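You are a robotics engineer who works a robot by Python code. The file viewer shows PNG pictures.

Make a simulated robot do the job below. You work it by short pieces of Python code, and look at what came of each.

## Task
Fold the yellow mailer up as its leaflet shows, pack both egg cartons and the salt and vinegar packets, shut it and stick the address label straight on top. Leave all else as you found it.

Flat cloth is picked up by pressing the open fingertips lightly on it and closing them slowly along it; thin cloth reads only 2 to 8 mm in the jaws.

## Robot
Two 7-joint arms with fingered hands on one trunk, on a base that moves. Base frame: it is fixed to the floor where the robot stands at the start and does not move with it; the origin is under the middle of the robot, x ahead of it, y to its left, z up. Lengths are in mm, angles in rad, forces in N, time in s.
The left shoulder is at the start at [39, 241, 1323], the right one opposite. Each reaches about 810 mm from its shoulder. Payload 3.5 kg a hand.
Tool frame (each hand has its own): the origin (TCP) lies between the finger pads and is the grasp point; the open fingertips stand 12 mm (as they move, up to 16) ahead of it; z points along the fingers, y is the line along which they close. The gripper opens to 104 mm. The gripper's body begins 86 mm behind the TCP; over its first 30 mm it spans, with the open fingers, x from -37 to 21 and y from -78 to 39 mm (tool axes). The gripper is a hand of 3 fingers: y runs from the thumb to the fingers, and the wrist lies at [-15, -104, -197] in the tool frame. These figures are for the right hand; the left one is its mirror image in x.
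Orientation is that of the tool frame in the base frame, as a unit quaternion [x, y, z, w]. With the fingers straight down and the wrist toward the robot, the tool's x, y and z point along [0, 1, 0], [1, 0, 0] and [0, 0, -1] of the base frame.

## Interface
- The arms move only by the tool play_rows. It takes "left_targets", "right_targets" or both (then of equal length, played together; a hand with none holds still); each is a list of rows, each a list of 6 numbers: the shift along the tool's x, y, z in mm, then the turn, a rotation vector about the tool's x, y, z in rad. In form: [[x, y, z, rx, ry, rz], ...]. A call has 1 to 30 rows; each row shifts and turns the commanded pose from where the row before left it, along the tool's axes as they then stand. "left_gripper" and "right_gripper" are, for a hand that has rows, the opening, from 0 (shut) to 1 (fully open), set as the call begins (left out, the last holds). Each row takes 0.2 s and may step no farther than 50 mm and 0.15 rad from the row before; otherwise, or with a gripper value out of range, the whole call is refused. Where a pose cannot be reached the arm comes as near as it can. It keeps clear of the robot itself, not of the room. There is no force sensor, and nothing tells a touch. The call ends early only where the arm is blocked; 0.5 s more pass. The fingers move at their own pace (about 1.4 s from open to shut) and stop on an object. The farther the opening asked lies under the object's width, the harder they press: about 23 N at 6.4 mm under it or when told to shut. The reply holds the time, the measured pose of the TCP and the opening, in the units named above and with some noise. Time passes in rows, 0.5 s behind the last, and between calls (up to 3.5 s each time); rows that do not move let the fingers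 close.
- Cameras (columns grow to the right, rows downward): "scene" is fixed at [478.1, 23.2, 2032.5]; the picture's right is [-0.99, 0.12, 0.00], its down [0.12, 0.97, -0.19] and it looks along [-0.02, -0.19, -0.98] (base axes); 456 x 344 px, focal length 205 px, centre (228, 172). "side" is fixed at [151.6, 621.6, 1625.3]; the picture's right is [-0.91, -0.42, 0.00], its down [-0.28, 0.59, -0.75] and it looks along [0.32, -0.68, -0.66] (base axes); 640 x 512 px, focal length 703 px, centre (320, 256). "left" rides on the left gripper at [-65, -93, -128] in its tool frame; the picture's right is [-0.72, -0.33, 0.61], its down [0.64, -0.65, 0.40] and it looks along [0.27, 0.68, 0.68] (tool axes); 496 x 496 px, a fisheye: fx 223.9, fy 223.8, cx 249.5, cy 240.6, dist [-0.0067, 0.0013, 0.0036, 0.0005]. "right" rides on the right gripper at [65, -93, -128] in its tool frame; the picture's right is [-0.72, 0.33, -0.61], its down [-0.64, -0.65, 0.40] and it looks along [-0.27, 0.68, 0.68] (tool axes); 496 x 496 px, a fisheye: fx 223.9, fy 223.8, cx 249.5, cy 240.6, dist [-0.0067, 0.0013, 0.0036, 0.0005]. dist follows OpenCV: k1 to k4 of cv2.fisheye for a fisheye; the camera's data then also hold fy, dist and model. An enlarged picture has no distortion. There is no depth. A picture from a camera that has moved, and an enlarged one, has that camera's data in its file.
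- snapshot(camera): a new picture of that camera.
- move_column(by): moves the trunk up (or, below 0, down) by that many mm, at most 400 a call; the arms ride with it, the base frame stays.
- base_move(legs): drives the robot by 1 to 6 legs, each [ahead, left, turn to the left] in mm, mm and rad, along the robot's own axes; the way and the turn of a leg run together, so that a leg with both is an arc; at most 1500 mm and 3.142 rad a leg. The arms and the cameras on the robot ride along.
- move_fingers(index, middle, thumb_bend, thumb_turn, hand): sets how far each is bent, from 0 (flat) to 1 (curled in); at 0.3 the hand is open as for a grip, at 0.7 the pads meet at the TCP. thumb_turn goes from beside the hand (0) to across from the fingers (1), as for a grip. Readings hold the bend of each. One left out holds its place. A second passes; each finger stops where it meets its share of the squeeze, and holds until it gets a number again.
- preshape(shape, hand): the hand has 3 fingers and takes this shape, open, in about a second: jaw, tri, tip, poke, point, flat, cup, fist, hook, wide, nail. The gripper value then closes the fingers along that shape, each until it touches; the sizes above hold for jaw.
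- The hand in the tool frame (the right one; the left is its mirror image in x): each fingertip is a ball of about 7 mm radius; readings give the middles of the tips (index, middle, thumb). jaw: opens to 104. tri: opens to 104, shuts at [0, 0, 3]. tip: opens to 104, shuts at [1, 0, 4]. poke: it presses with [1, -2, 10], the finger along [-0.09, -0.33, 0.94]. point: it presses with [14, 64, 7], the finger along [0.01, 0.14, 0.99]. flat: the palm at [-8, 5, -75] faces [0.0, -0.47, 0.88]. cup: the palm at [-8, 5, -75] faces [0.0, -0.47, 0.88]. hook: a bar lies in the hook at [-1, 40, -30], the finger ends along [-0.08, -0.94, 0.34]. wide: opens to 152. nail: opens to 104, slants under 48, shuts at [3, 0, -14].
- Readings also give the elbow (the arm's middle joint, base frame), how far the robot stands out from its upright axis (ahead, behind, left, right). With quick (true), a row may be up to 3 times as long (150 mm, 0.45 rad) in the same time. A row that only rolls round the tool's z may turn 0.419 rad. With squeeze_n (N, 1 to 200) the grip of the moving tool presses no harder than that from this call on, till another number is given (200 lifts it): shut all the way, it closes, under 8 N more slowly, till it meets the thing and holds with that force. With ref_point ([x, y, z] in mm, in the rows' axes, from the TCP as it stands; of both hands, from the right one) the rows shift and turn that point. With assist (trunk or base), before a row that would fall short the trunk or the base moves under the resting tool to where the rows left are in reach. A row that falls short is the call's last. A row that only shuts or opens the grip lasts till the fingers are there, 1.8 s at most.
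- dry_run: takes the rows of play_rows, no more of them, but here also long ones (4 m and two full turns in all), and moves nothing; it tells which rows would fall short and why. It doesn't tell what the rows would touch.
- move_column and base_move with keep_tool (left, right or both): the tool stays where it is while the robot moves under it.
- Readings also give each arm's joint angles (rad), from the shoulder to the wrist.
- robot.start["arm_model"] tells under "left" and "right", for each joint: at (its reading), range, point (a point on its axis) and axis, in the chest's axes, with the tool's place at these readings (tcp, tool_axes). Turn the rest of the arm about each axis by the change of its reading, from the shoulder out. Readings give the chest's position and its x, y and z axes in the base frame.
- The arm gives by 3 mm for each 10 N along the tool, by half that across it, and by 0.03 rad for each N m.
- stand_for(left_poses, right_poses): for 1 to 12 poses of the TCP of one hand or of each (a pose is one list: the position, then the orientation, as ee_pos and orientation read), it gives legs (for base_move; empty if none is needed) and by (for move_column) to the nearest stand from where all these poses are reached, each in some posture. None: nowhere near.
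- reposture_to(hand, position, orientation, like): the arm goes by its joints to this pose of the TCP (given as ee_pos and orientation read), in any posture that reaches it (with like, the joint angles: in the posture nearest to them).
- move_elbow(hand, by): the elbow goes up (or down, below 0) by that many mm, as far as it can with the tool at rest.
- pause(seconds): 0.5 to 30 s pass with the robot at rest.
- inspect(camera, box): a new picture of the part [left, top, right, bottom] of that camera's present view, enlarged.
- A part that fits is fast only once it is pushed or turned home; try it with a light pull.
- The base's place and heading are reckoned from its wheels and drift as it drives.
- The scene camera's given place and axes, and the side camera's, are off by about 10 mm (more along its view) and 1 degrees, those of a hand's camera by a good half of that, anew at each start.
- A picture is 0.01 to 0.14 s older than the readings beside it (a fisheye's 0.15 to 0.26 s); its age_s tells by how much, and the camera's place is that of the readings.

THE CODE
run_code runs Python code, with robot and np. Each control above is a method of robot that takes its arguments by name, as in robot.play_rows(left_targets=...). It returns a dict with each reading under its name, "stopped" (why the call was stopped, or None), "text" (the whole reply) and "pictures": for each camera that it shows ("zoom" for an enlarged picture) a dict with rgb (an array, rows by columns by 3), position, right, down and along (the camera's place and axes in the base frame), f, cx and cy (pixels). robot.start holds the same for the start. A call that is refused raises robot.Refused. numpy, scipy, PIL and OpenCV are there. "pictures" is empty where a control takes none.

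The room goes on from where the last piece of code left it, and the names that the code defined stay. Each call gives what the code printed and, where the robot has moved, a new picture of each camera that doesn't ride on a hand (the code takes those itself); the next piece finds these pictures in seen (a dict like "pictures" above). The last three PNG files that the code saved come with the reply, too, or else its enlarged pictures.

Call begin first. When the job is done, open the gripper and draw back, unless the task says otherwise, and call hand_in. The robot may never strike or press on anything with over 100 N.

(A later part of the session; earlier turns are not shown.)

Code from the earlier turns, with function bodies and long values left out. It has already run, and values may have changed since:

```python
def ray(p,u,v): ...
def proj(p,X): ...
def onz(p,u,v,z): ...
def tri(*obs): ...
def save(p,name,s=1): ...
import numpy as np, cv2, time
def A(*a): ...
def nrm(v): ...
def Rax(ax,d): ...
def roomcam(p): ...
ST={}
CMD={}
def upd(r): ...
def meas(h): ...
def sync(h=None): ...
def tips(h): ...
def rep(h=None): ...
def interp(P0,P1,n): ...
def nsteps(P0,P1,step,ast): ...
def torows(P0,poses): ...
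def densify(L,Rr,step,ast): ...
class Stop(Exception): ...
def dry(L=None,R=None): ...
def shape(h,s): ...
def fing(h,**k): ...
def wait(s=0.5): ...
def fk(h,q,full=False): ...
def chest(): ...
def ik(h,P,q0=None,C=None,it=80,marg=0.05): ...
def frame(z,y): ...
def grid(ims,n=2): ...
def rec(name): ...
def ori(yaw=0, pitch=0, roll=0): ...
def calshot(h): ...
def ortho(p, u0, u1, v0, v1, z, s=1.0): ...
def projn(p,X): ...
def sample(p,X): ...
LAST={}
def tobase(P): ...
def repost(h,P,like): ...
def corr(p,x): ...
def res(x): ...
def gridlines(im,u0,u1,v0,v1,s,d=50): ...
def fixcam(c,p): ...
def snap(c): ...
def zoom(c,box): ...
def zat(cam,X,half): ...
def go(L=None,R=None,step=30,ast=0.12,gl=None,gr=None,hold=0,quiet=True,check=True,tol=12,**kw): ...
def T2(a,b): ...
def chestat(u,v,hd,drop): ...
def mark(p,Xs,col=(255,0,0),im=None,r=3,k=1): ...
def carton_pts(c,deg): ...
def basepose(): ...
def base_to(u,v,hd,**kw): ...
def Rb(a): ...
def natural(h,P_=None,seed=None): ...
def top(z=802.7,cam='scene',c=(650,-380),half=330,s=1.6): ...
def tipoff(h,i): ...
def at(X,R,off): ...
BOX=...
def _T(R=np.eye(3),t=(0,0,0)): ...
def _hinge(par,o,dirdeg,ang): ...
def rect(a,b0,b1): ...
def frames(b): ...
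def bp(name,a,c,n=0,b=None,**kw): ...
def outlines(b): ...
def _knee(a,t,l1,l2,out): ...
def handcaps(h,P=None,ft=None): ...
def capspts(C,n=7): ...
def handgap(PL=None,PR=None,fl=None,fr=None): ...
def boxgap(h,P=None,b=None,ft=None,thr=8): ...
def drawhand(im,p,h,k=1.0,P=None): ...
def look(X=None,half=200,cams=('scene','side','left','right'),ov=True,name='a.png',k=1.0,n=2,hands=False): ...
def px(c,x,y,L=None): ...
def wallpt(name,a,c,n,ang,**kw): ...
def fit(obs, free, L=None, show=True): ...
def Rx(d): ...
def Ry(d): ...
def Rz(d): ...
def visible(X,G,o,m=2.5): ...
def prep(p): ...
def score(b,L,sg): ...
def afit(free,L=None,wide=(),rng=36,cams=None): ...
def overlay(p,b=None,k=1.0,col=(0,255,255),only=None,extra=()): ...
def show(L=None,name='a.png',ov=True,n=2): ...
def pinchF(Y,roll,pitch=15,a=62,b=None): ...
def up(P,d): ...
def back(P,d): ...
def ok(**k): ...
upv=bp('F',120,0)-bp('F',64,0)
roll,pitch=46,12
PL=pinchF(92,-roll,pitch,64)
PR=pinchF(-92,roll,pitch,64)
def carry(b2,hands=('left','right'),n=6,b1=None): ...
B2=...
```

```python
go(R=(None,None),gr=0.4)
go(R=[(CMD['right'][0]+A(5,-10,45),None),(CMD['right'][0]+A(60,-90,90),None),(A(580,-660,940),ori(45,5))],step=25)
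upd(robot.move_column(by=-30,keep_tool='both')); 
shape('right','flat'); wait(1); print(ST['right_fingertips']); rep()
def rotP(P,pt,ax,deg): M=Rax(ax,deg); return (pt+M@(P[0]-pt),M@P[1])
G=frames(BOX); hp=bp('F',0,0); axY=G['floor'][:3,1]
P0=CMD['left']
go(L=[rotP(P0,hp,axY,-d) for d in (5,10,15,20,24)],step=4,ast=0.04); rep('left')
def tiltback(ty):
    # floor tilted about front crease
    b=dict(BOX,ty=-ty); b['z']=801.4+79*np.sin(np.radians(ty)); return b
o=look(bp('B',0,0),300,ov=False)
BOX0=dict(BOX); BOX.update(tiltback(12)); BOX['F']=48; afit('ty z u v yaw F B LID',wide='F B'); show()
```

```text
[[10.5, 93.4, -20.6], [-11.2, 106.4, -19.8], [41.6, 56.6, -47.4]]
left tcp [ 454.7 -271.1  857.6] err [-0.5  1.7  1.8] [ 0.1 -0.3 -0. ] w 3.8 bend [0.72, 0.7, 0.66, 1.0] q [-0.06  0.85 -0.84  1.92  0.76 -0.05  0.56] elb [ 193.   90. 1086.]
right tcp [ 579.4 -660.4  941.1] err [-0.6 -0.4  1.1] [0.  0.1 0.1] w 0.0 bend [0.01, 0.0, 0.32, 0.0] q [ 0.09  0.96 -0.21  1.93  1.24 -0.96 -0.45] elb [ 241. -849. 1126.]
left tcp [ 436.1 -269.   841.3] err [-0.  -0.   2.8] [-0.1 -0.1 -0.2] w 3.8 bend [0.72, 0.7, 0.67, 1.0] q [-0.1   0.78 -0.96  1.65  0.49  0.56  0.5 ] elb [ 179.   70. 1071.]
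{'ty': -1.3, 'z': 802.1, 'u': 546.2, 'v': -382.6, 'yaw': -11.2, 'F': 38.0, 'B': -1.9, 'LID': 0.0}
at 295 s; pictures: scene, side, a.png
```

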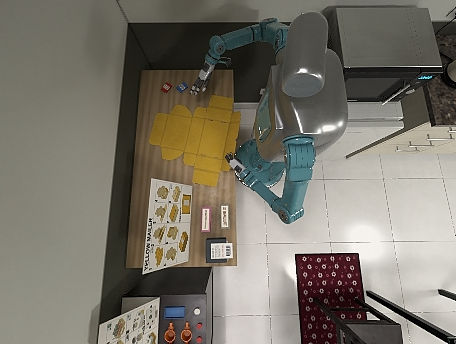

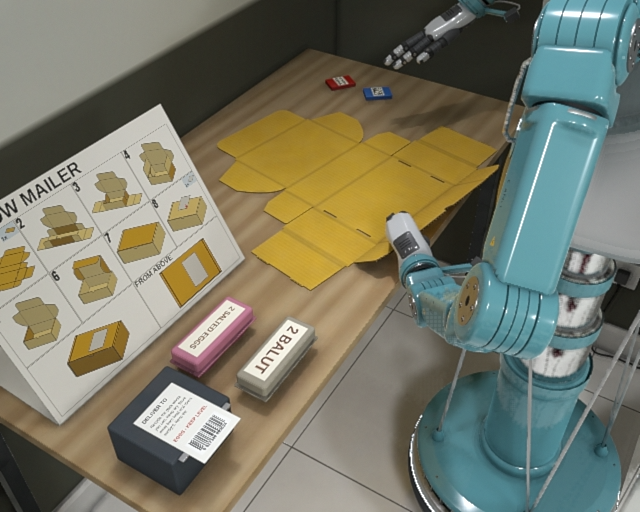

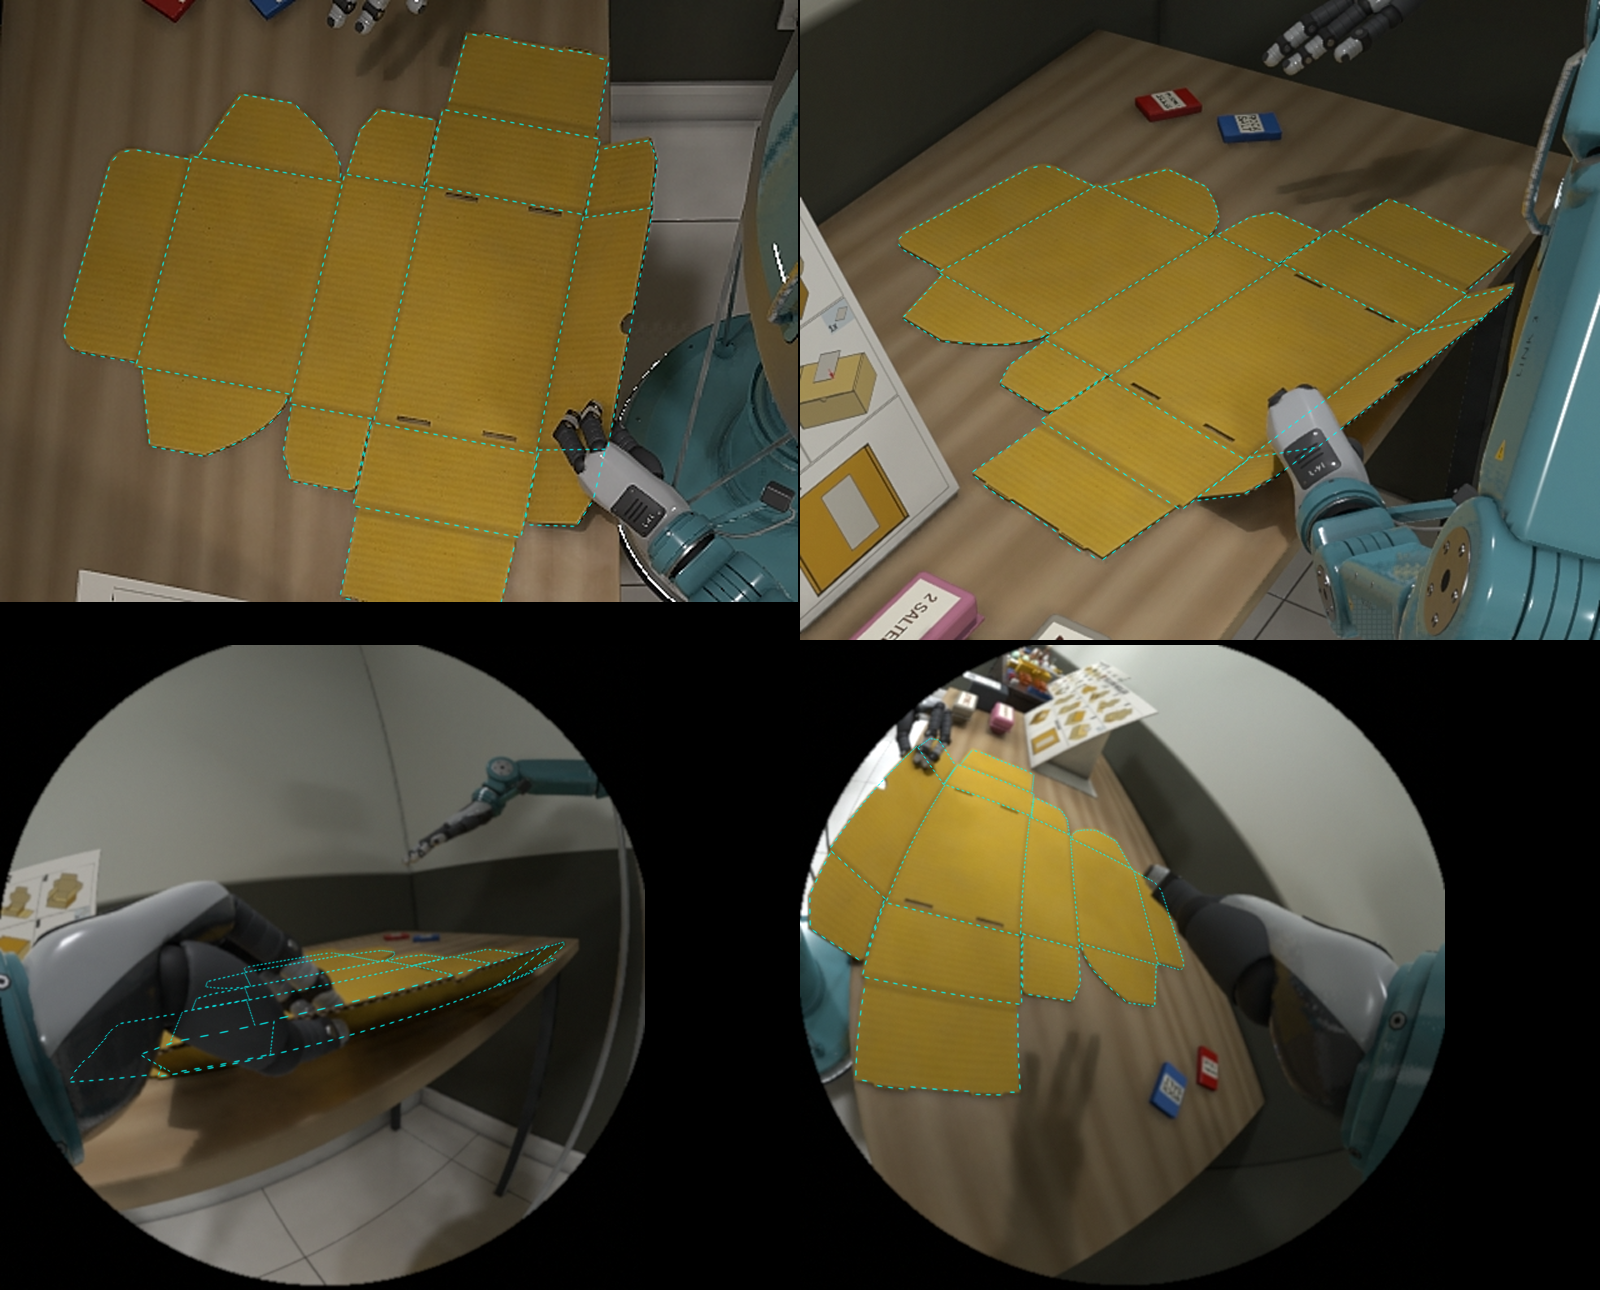

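```python
go(L=[rotP(P0,hp,axY,-d) for d in (29,34)],step=4,ast=0.04); rep('left')
o=look(bp('B',0,0),300,ov=False); afit('ty z u v yaw F B LID',wide='F')
go(L=[rotP(P0,hp,axY,-d) for d in (25,15,5)],step=5,ast=0.05)
P1=CMD['left']
go(L=(P1[0]+A(10,-2,70),P1[1]),step=6); rep('left')
BOX.update(ty=9,z=850,F=50,B=0)
o=look(bp('B',0,0),300,ov=False); afit('ty z u v yaw tx F B LID SL SR',wide='F B'); afit('ty z u v yaw tx F B LID SL SR'); show()
```

```text
left tcp [ 429.6 -267.8  832.3] err [-0.9  0.1  3. ] [ 0.2 -0.5 -0.3] w 4.0 bend [0.72, 0.7, 0.67, 1.0] q [-0.09  0.7  -0.98  1.46  0.4   0.81  0.46] elb [ 181.   51. 1056.]
{'ty': -1.0, 'z': 801.8, 'u': 547.0, 'v': -383.4, 'yaw': -11.2, 'F': 26.0, 'B': -1.9, 'LID': 0.6}
left tcp [ 459.8 -273.4  923.4] err [-0.8  0.4  0.5] [ 0.3 -0.1 -0.4] w 3.8 bend [0.72, 0.71, 0.67, 1.0] q [-0.18  0.87 -0.65  2.14  0.66 -0.16  0.62] elb [ 170.   95. 1095.]
{'ty': 8.2, 'z': 845.8, 'u': 547.8, 'v': -380.6, 'yaw': -11.2, 'tx': 2.4, 'F': 54.0, 'B': 0.0, 'LID': 3.4, 'SL': 1.2, 'SR': 0.0}
{'ty': 8.8, 'z': 846.4, 'u': 547.0, 'v': -382.6, 'yaw': -11.2, 'tx': 2.4, 'F': 54.0, 'B': 0.0, 'LID': 4.5, 'SL': 0.4, 'SR': 0.0}
at 302 s; pictures: scene, side, a.png
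```

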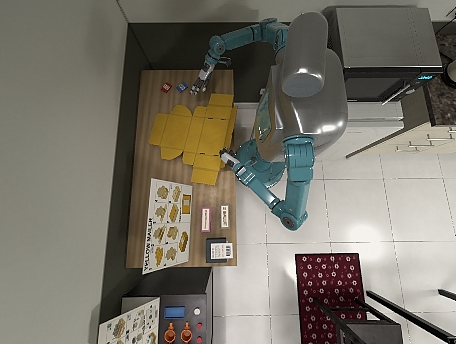

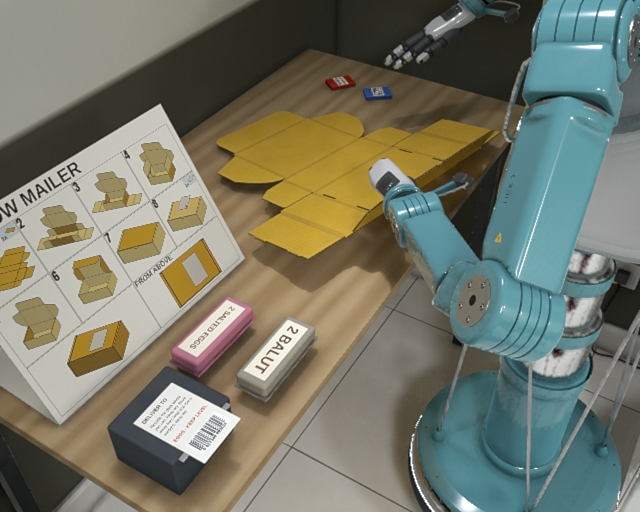

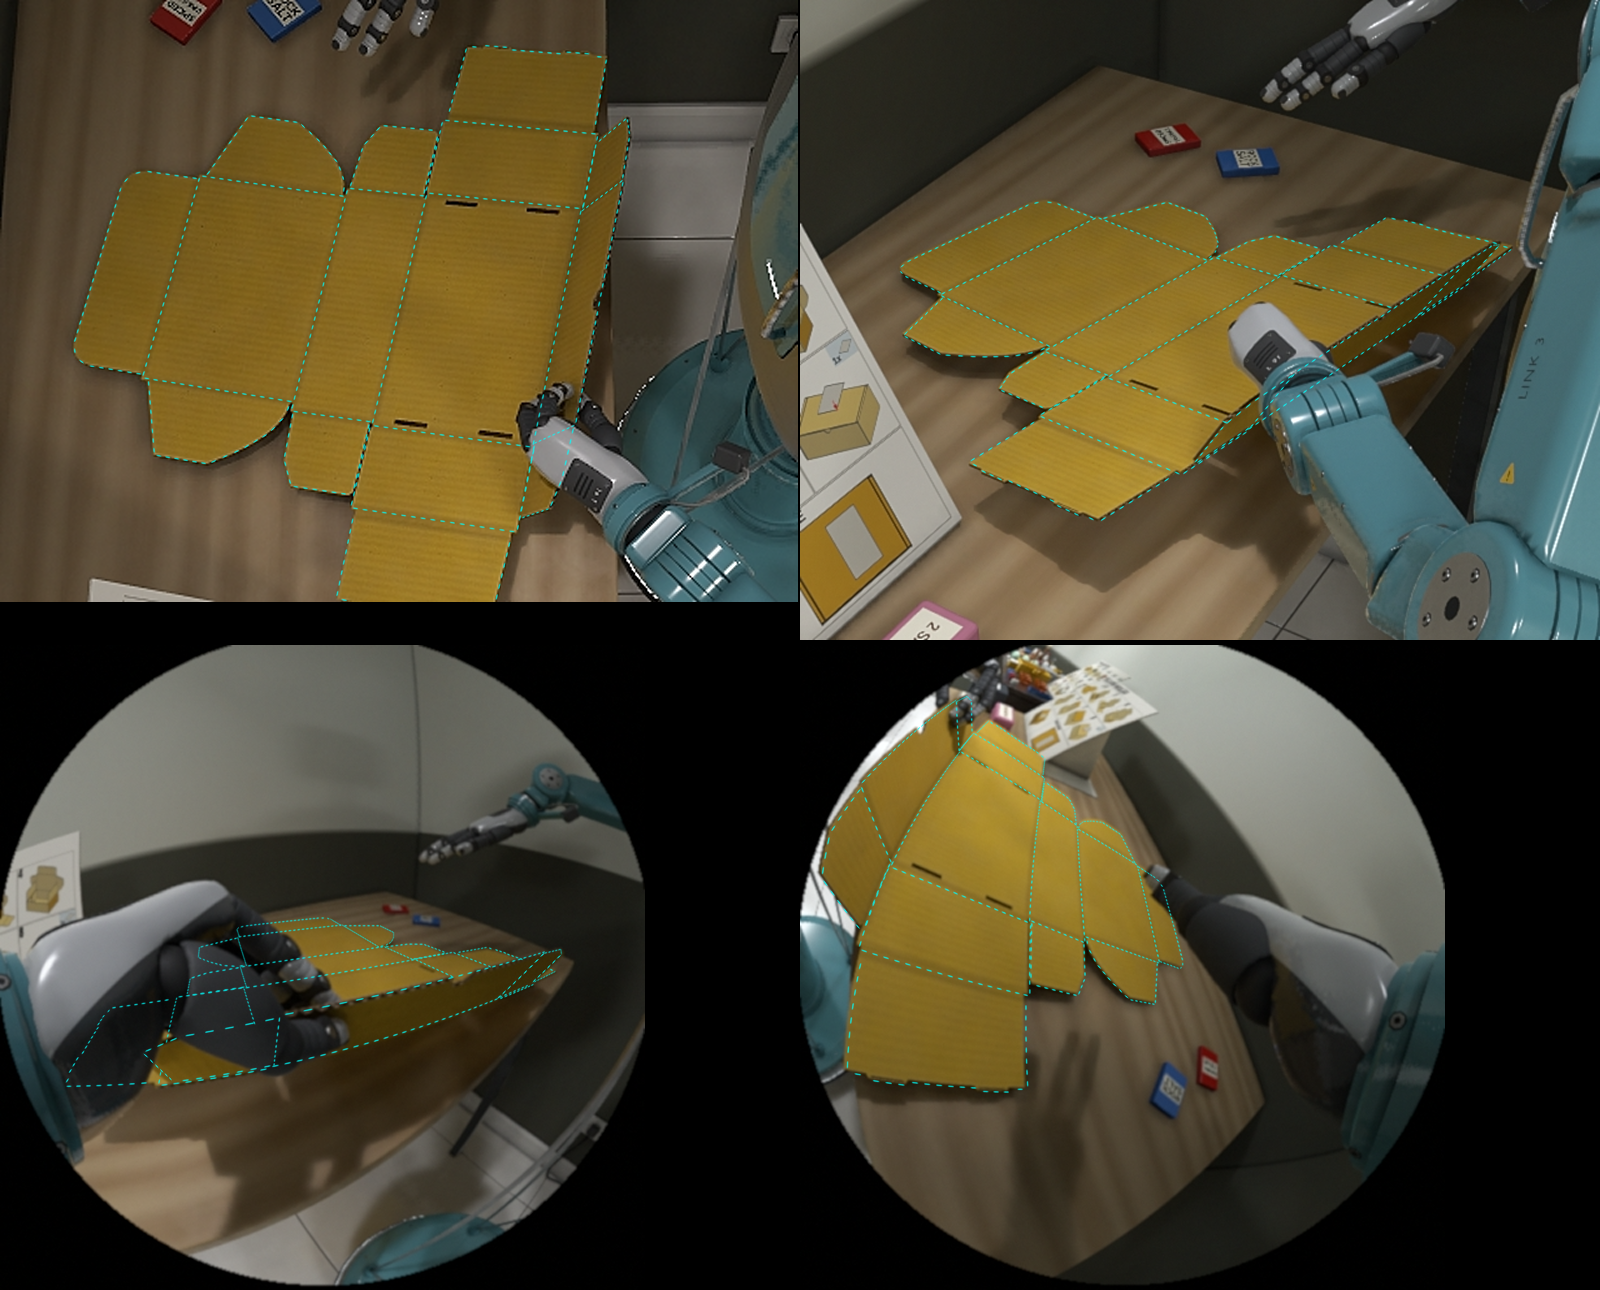

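```python
far=bp('T',78,0); far[2]=801; P2=CMD['left']; axY=Rz(BOX['yaw'])[:,1]
pth=[rotP(P2,far,axY,d) for d in (3,6,9,12)]
print(ok(L=pth)); go(L=pth,step=8); rep('left')
M=_T(Rax(axY,12),far-Rax(axY,12)@far)@frames(BOX)['floor']; BOX.update(u=M[0,3],v=M[1,3],z=M[2,3],ty=BOX['ty']+12)
o=look(bp('B',0,0),300,ov=False); afit('ty z u v yaw tx F B LID T DR DL',wide='F B'); show()
print([bp('DR',a,c).round(0) for a,c in [(75,67),(75,121),(45,85),(35,16)]],bp('BR',74,40))
```

```text
ok
left tcp [ 496.3 -281.4 1025.8] err [ 0.1 -0.5  2.2] [ 0.3 -0.  -0.2] w 3.2 bend [0.71, 0.71, 0.66, 1.0] q [ 0.07  0.85 -0.49  2.38  0.81 -0.77  0.91] elb [ 226.   94. 1096.]
{'ty': 20.8, 'z': 924.8, 'u': 566.7, 'v': -384.1, 'yaw': -12.5, 'tx': 3.2, 'F': 54.2, 'B': 0.0, 'LID': 4.5, 'T': 2.0, 'DR': 0.8, 'DL': 2.0}
[array([ 738., -609.,  839.]), array([ 789., -619.,  824.]), array([ 762., -583.,  835.]), array([ 699., -560.,  855.])] [ 633.68 -595.96  871.72]
at 306 s; pictures: scene, side, a.png
```

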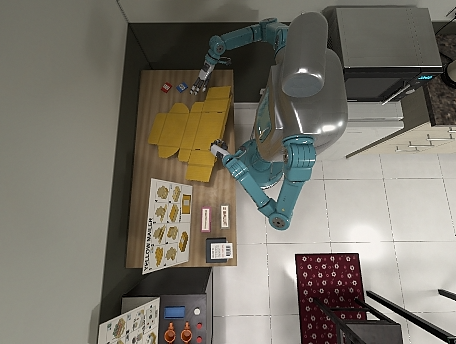

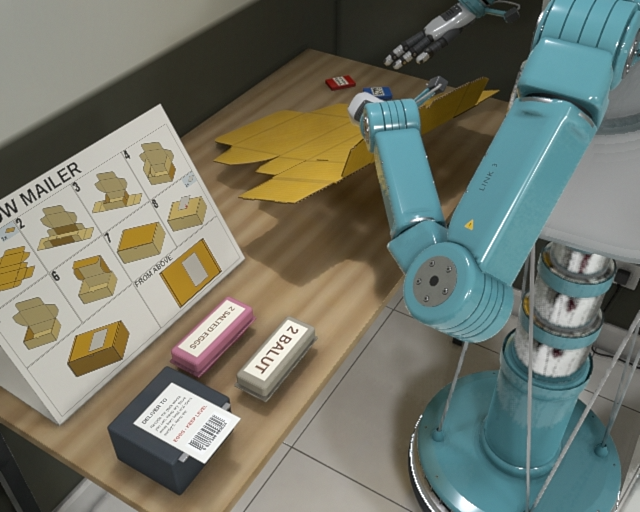

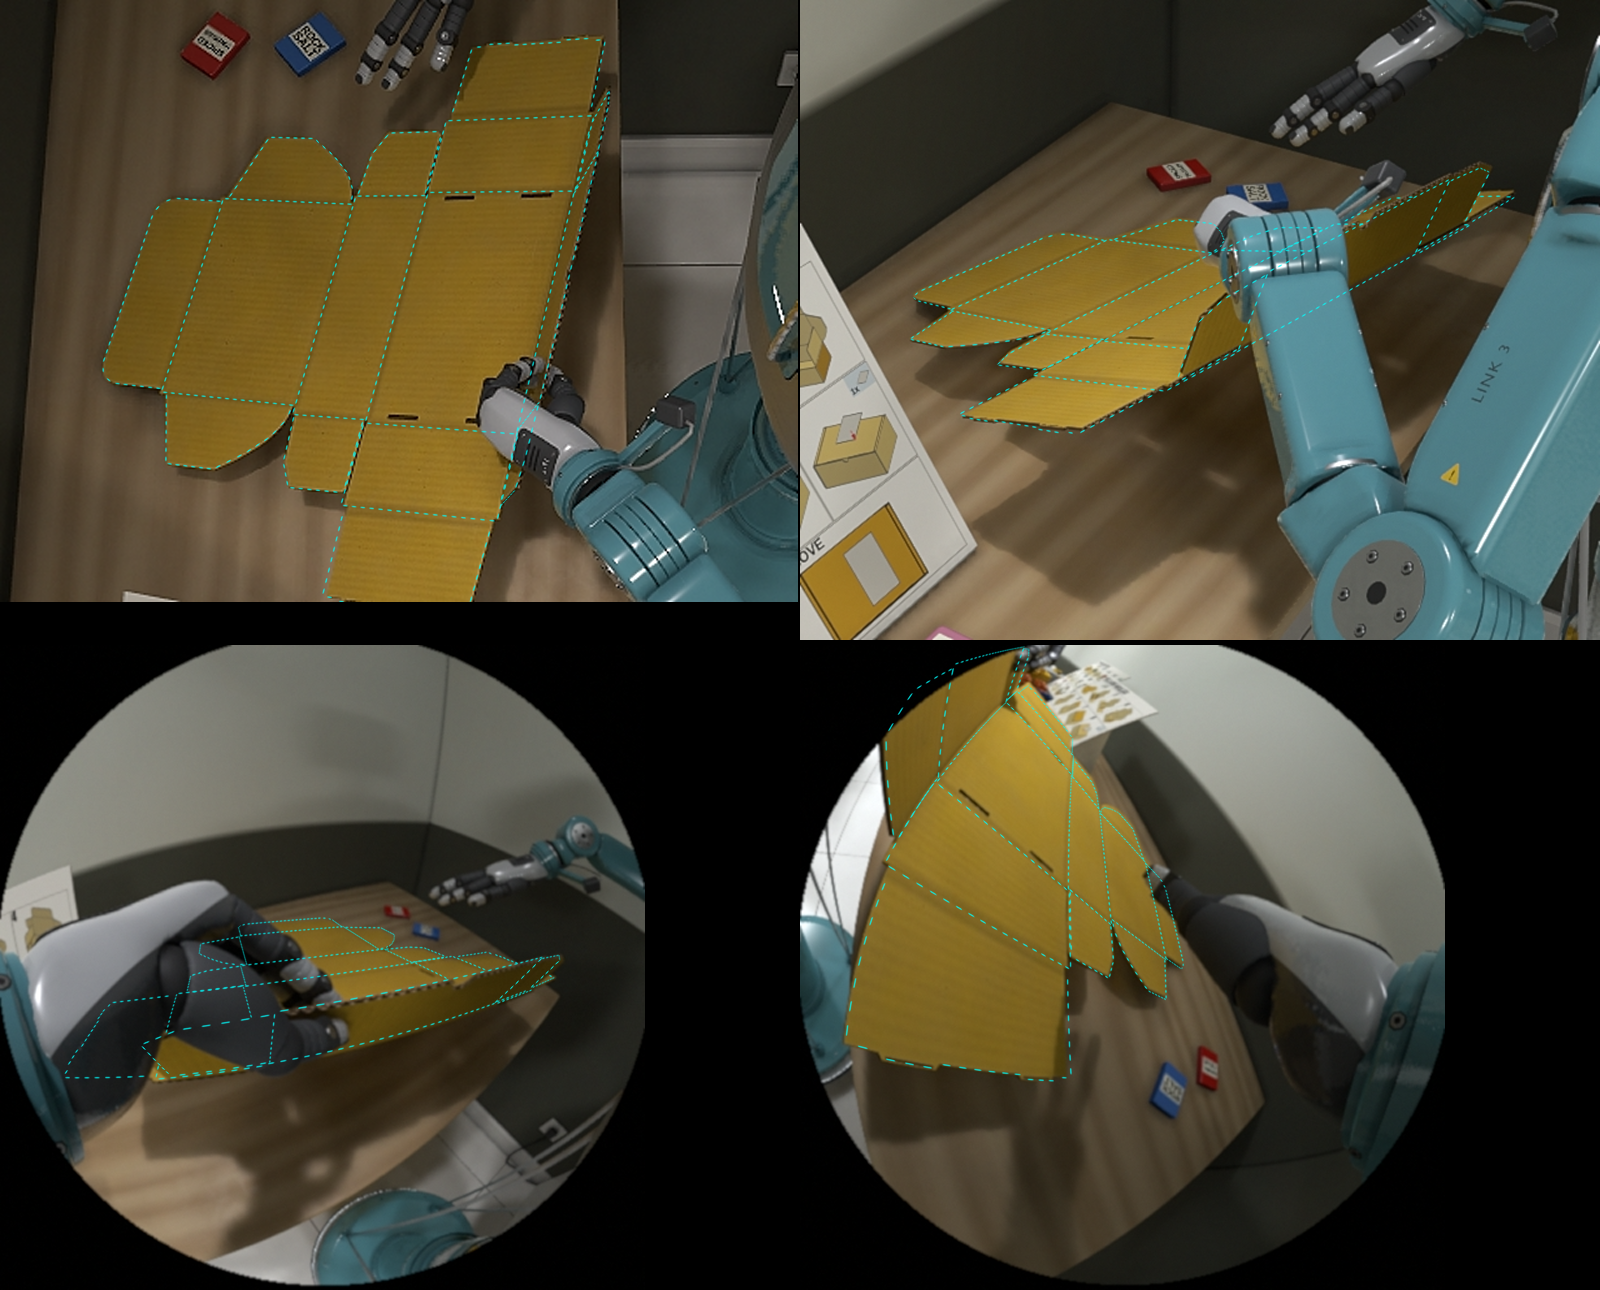

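```python
fr=tipoff('right',(0,1))
for yaw in (50,60,70):
    Rr=ori(yaw,14); d=Rz(yaw)[:,0]; X=A(745,-578,811)
    path=[at(A(720,-680,930),Rr,fr),at(X-d*70+A(0,0,30),Rr,fr),at(X-d*55,Rr,fr),at(X,Rr,fr)]
    print(yaw,ok(R=path),[boxgap('right',P_) for P_ in densify(None,path,60,1)['right']])
```

```text
50 ok [[], [], [], [], [], [('table', 'index2', 2)], [('IR', 'cam', 2), ('DR', 'middle2', -8), ('table', 'index2', 2)]]
60 right hand would fall short: row 3, 4 (row 3: the arm is stretched; short by 20.0 mm and 0.0 rad; the last pose is in reach with the trunk moved by -1 [[], [], [], [], [], [('table', 'index2', 2)], [('DR', 'middle2', -8), ('table', 'index2', 2)]]
70 right hand would fall short: row 1, 2, 3, 4 (row 1: the arm is stretched; short by 9.0 mm and 0.017 rad; the last pose is in reach with the trunk move [[], [], [], [], [], [('table', 'index2', 2)], [('DR', 'middle2', -8), ('table', 'index2', 2)]]
at 306 s; pictures: scene, side
```

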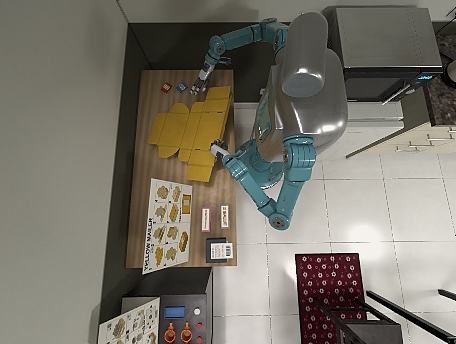

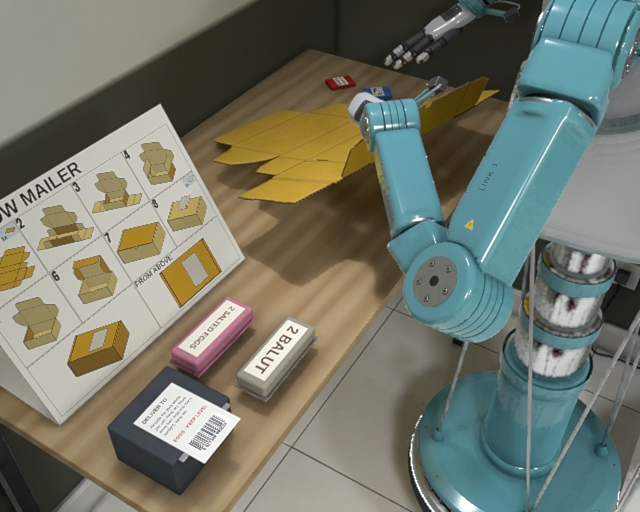

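```python
yaw=55; Rr=ori(yaw,14); d=Rz(yaw)[:,0]; X=A(732,-572,812)
path=[at(A(710,-650,930),Rr,fr),at(X-d*60+A(0,0,30),Rr,fr),at(X-d*50,Rr,fr),at(X,Rr,fr)]
print(ok(R=path),[boxgap('right',P_) for P_ in densify(None,path,60,1)['right']])
go(R=path[:3],step=20); rep('right'); go(R=path[3],step=8); rep('right'); print(tips('right'))
o=look((730,-590,830),100,ov=False)
```

```text
ok [[], [], [], [], [('table', 'index2', 3)], [('DR', 'middle2', -4), ('table', 'index2', 3)]]
right tcp [ 650.4 -687.6  769.2] err [0.2 0.5 1. ] [-0.1  0.1  0. ] w 0.0 bend [0.01, 0.0, 0.32, 0.0] q [ 0.5   0.51 -0.26  0.7   1.64 -1.03 -1.71] elb [ 344. -741. 1071.]
right tcp [ 678.5 -648.   768.7] err [-0.4 -0.8  0.5] [-0.2  0.2  0.1] w 0.0 bend [0.01, 0.0, 0.32, 0.0] q [ 0.59  0.42 -0.3   0.62  1.58 -0.98 -1.69] elb [ 371. -719. 1072.]
[[ 719.13 -571.67  810.91]
 [ 744.26 -573.6   813.2 ]
 [ 669.53 -588.39  828.23]]
at 310 s; pictures: scene, side, a.png
```

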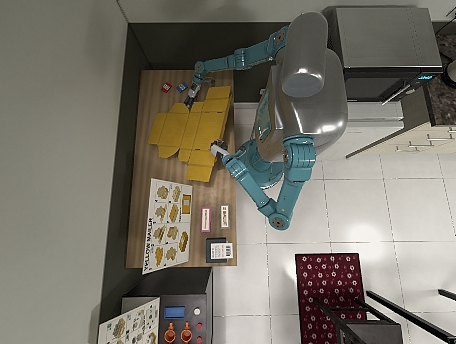

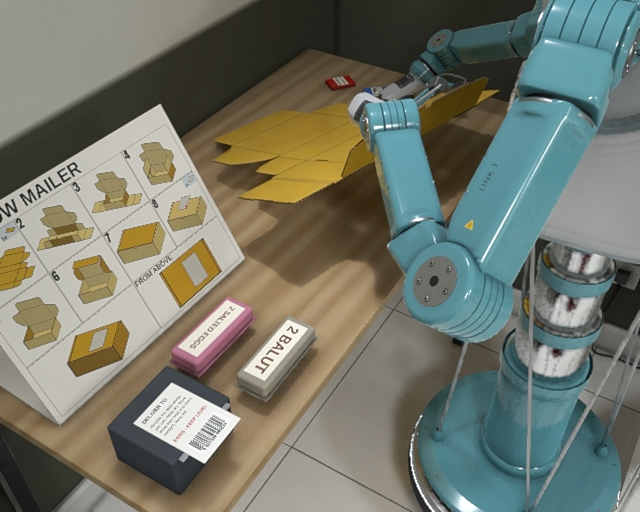

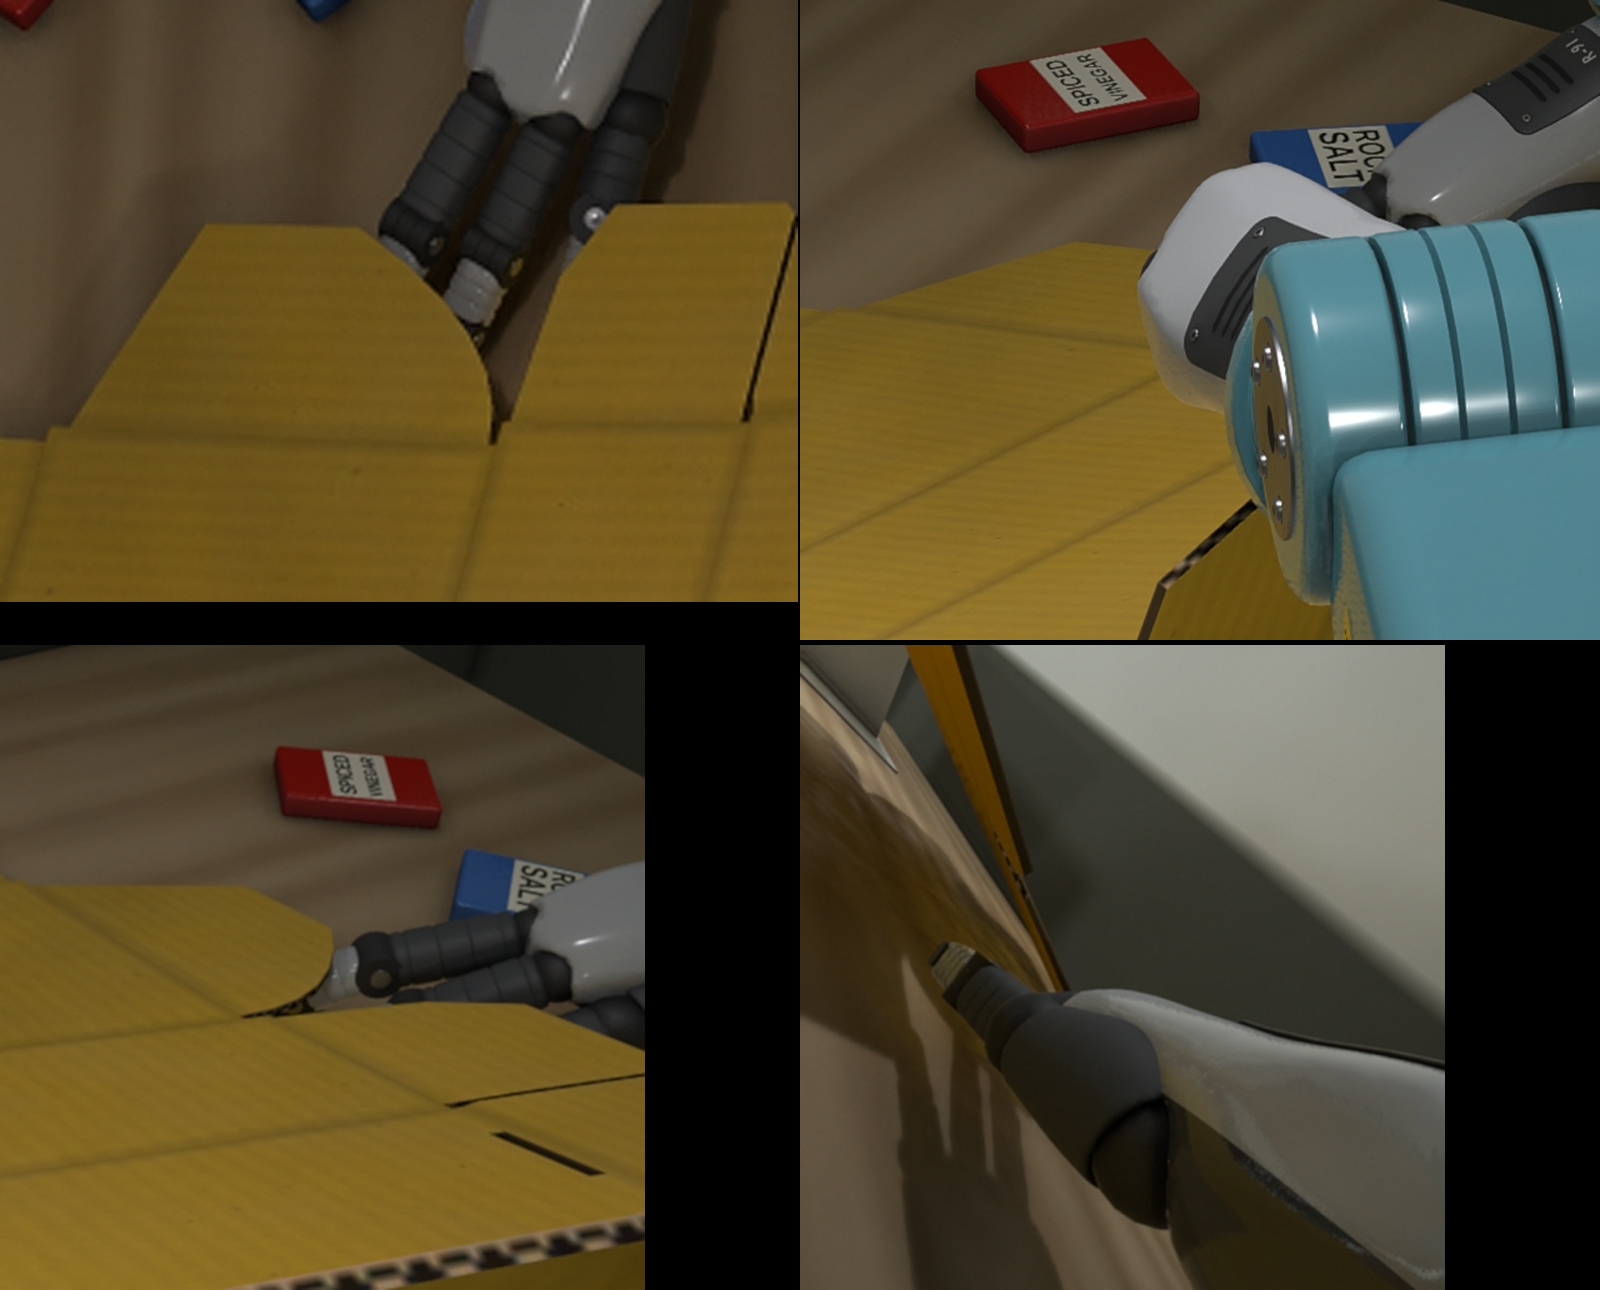

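```python
go(R=at(X+d*10+A(8,0,0),Rr,fr),step=5)
Bup=dict(BOX); Bdn=dict(BOX0,ty=-7,z=811,B=0)
for f_ in (0,0.2,0.4,0.6,0.8,1):
    b={k:Bup[k]+(Bdn[k]-Bup[k])*f_ for k in Bup}; print(f_,boxgap('right',b=b,thr=15))
```

```text
0 [('IR', 'cam', 0), ('DR', 'middle2', -9), ('table', 'index2', 3)]
0.2 [('IR', 'cam', -3), ('DR', 'middle2', -9), ('table', 'index2', 3)]
0.4 [('BR', 'thumb', 10), ('IR', 'cam', 2), ('DR', 'middle2', -9), ('table', 'index2', 3)]
0.6 [('BR', 'thumb', 6), ('IR', 'cam', 11), ('DR', 'index2', -8), ('table', 'index2', 3)]
0.8 [('BR', 'thumb', 5), ('DR', 'index2', -9), ('table', 'index2', 3)]
1 [('BR', 'thumb', 7), ('DR', 'middle2', -9), ('table', 'index2', 3)]
at 312 s; pictures: scene, side
```

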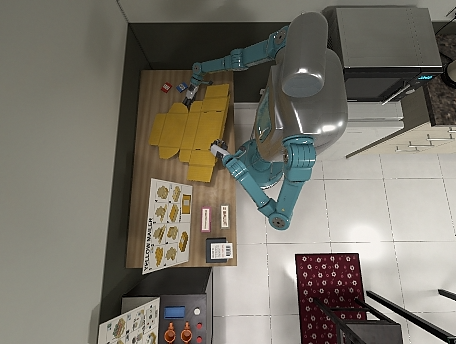

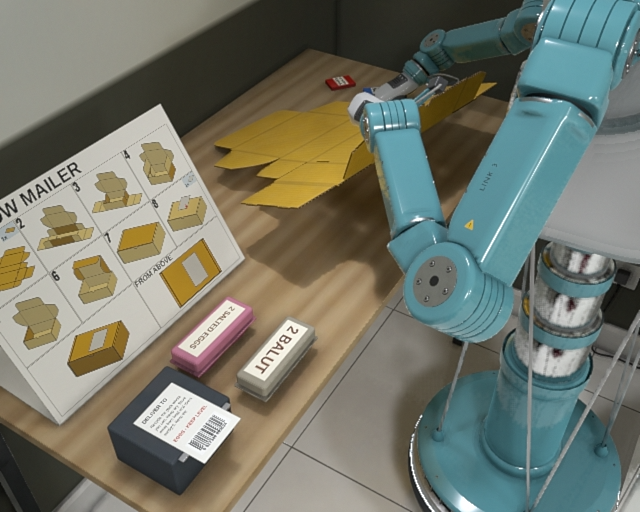

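```python
Pa=rotP(P2,far,axY,12); Pb=rotP(P2,far,axY,4)
go(L=[(Pa[0]+A(0,14,0),Pa[1]),(Pb[0]+A(0,14,0),Pb[1])],step=8)
BOX.update(ty=12,z=865,u=555)
o=look(bp('B',0,0),300,ov=False); afit('ty z u v yaw tx F B LID DR SR',wide='F B'); afit('ty z u v yaw tx F B LID DR SR'); show(); print(boxgap('right',thr=15))
```

```text
{'ty': 13.6, 'z': 853.8, 'u': 555.0, 'v': -376.1, 'yaw': -10.1, 'tx': 3.2, 'F': 55.4, 'B': 2.4, 'LID': 5.1, 'DR': 26.4, 'SR': 16.0}
{'ty': 13.6, 'z': 855.5, 'u': 554.2, 'v': -376.1, 'yaw': -9.8, 'tx': 3.2, 'F': 56.2, 'B': 2.4, 'LID': 4.5, 'DR': 26.4, 'SR': 15.2}
[('BR', 'thumb', 9), ('IR', 'cam', 7), ('DR', 'middle2', -3), ('table', 'index2', 2)]
at 314 s; pictures: scene, side, a.png
```

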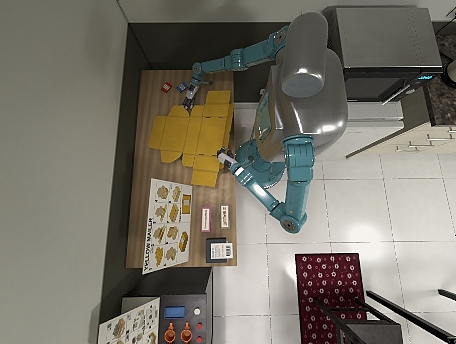

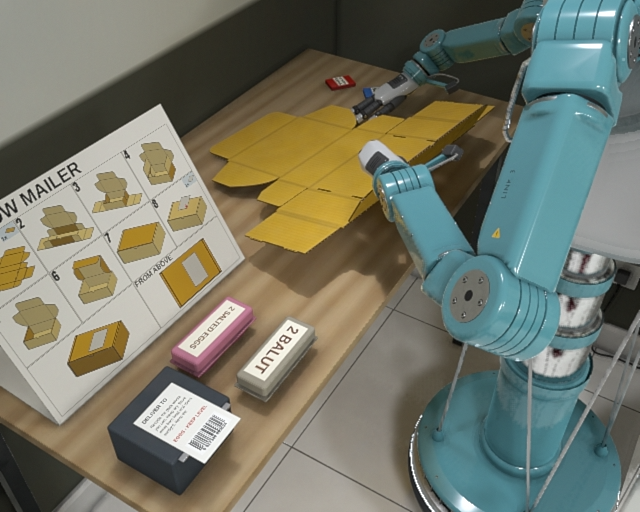

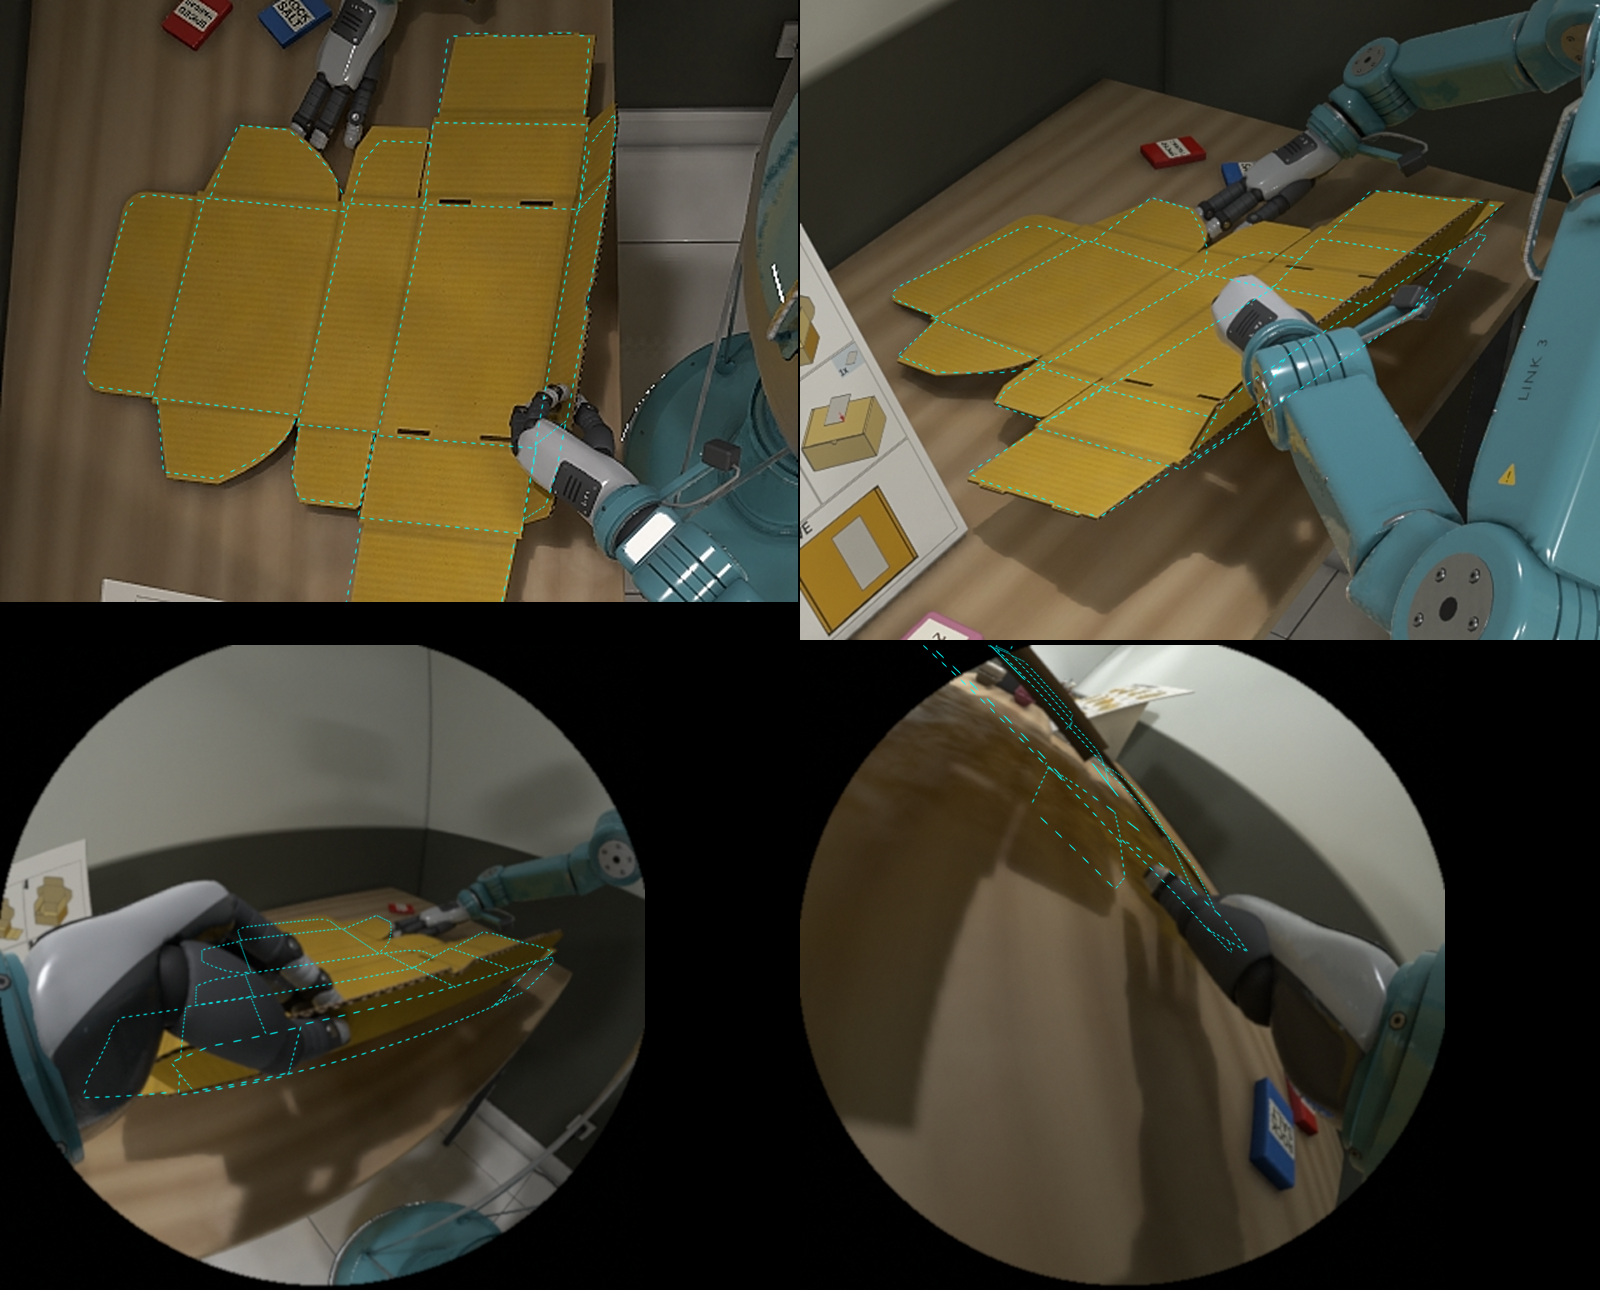

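```python
lib4=r'''
def cma(f,x0,sig,iters=60,lam=24,seed=0):
    rs=np.random.RandomState(seed); n=len(x0); mu=lam//2; w=np.log(mu+.5)-np.log(np.arange(1,mu+1)); w/=w.sum(); me=1/(w**2).sum()
    cc=(4+me/n)/(n+4+2*me/n); cs=(me+2)/(n+me+5); c1=2/((n+1.3)**2+me); cm=min(1-c1,2*(me-2+1/me)/((n+2)**2+me)); ds=1+cs+2*max(0,np.sqrt((me-1)/(n+1))-1)
    m=np.zeros(n); s=1.; C=np.eye(n); pc=np.zeros(n); ps=np.zeros(n); chi=np.sqrt(n)*(1-1/(4*n)); best=(f(x0),x0)
    for it in range(iters):
        ev,Bm=np.linalg.eigh(C); Dv=np.sqrt(np.maximum(ev,1e-12)); Z=rs.randn(lam,n); Y=(Z*Dv)@Bm.T; X=x0+(m+s*Y)*sig
        F=np.array([f(x) for x in X]); o=np.argsort(-F)
        if F[o[0]]>best[0]: best=(F[o[0]],X[o[0]])
        y=w@Y[o[:mu]]; m=m+s*y; ps=(1-cs)*ps+np.sqrt(cs*(2-cs)*me)*(Bm@((Bm.T@y)/Dv)); pc=(1-cc)*pc+np.sqrt(cc*(2-cc)*me)*y
        C=(1-c1-cm)*C+c1*np.outer(pc,pc)+cm*(Y[o[:mu]].T*w)@Y[o[:mu]]; s*=np.exp(cs/ds*(np.linalg.norm(ps)/chi-1))
        if s*Dv.max()<0.06: break
    return best
def gfit(free,L=None,cams=None,scale=1.0,iters=50):
    L=L or LAST['look']; LL={c:p for c,p in L.items() if not cams or c in cams}
    for p in LL.values(): prep(p)
    fr_=free.split(); sd={'u':6,'v':6,'z':7,'yaw':2,'tx':2.5,'ty':2.5}; sig=np.array([sd.get(k,6.) for k in fr_])*scale; x=np.array([BOX[k] for k in fr_],float)
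    s,x=cma(lambda x:score(dict(BOX,**dict(zip(fr_,x))),LL,4.0),x,sig,iters)
    s,x=cma(lambda x:score(dict(BOX,**dict(zip(fr_,x))),LL,1.0),x,sig*0.15/scale,25,16)
    BOX.update({k:round(float(v),1) for k,v in zip(fr_,x)}); print({k:BOX[k] for k in fr_},round(s))
'''
open('lib4.py','w').write(lib4); exec(lib4)
BOX.update(tx=-3,z=868,DR=3,SR=0,SL=0); t0=time.time(); gfit('u v z yaw tx ty F B LID DR',cams=('scene','side','left')); print(time.time()-t0); show(); print(boxgap('right',thr=15))
Gd=np.linalg.inv(frames(BOX)['DR']); print([(Gd@np.r_[t,1])[:3].round(0) for t in tips('right')])
```

```text
{'u': 555.9, 'v': -370.0, 'z': 878.7, 'yaw': -9.1, 'tx': -1.2, 'ty': 13.7, 'F': 52.8, 'B': -0.3, 'LID': 4.1, 'DR': 1.3} 382
14.112932920455933
[('BR', 'thumb', 13), ('IR', 'cam', 10), ('DR', 'middle2', -4), ('table', 'index2', 2)]
[array([ 50.,  52., -26.]), array([ 48.,  77., -21.]), array([ 75.,   4., -18.])]
at 314 s; pictures: a.png
```

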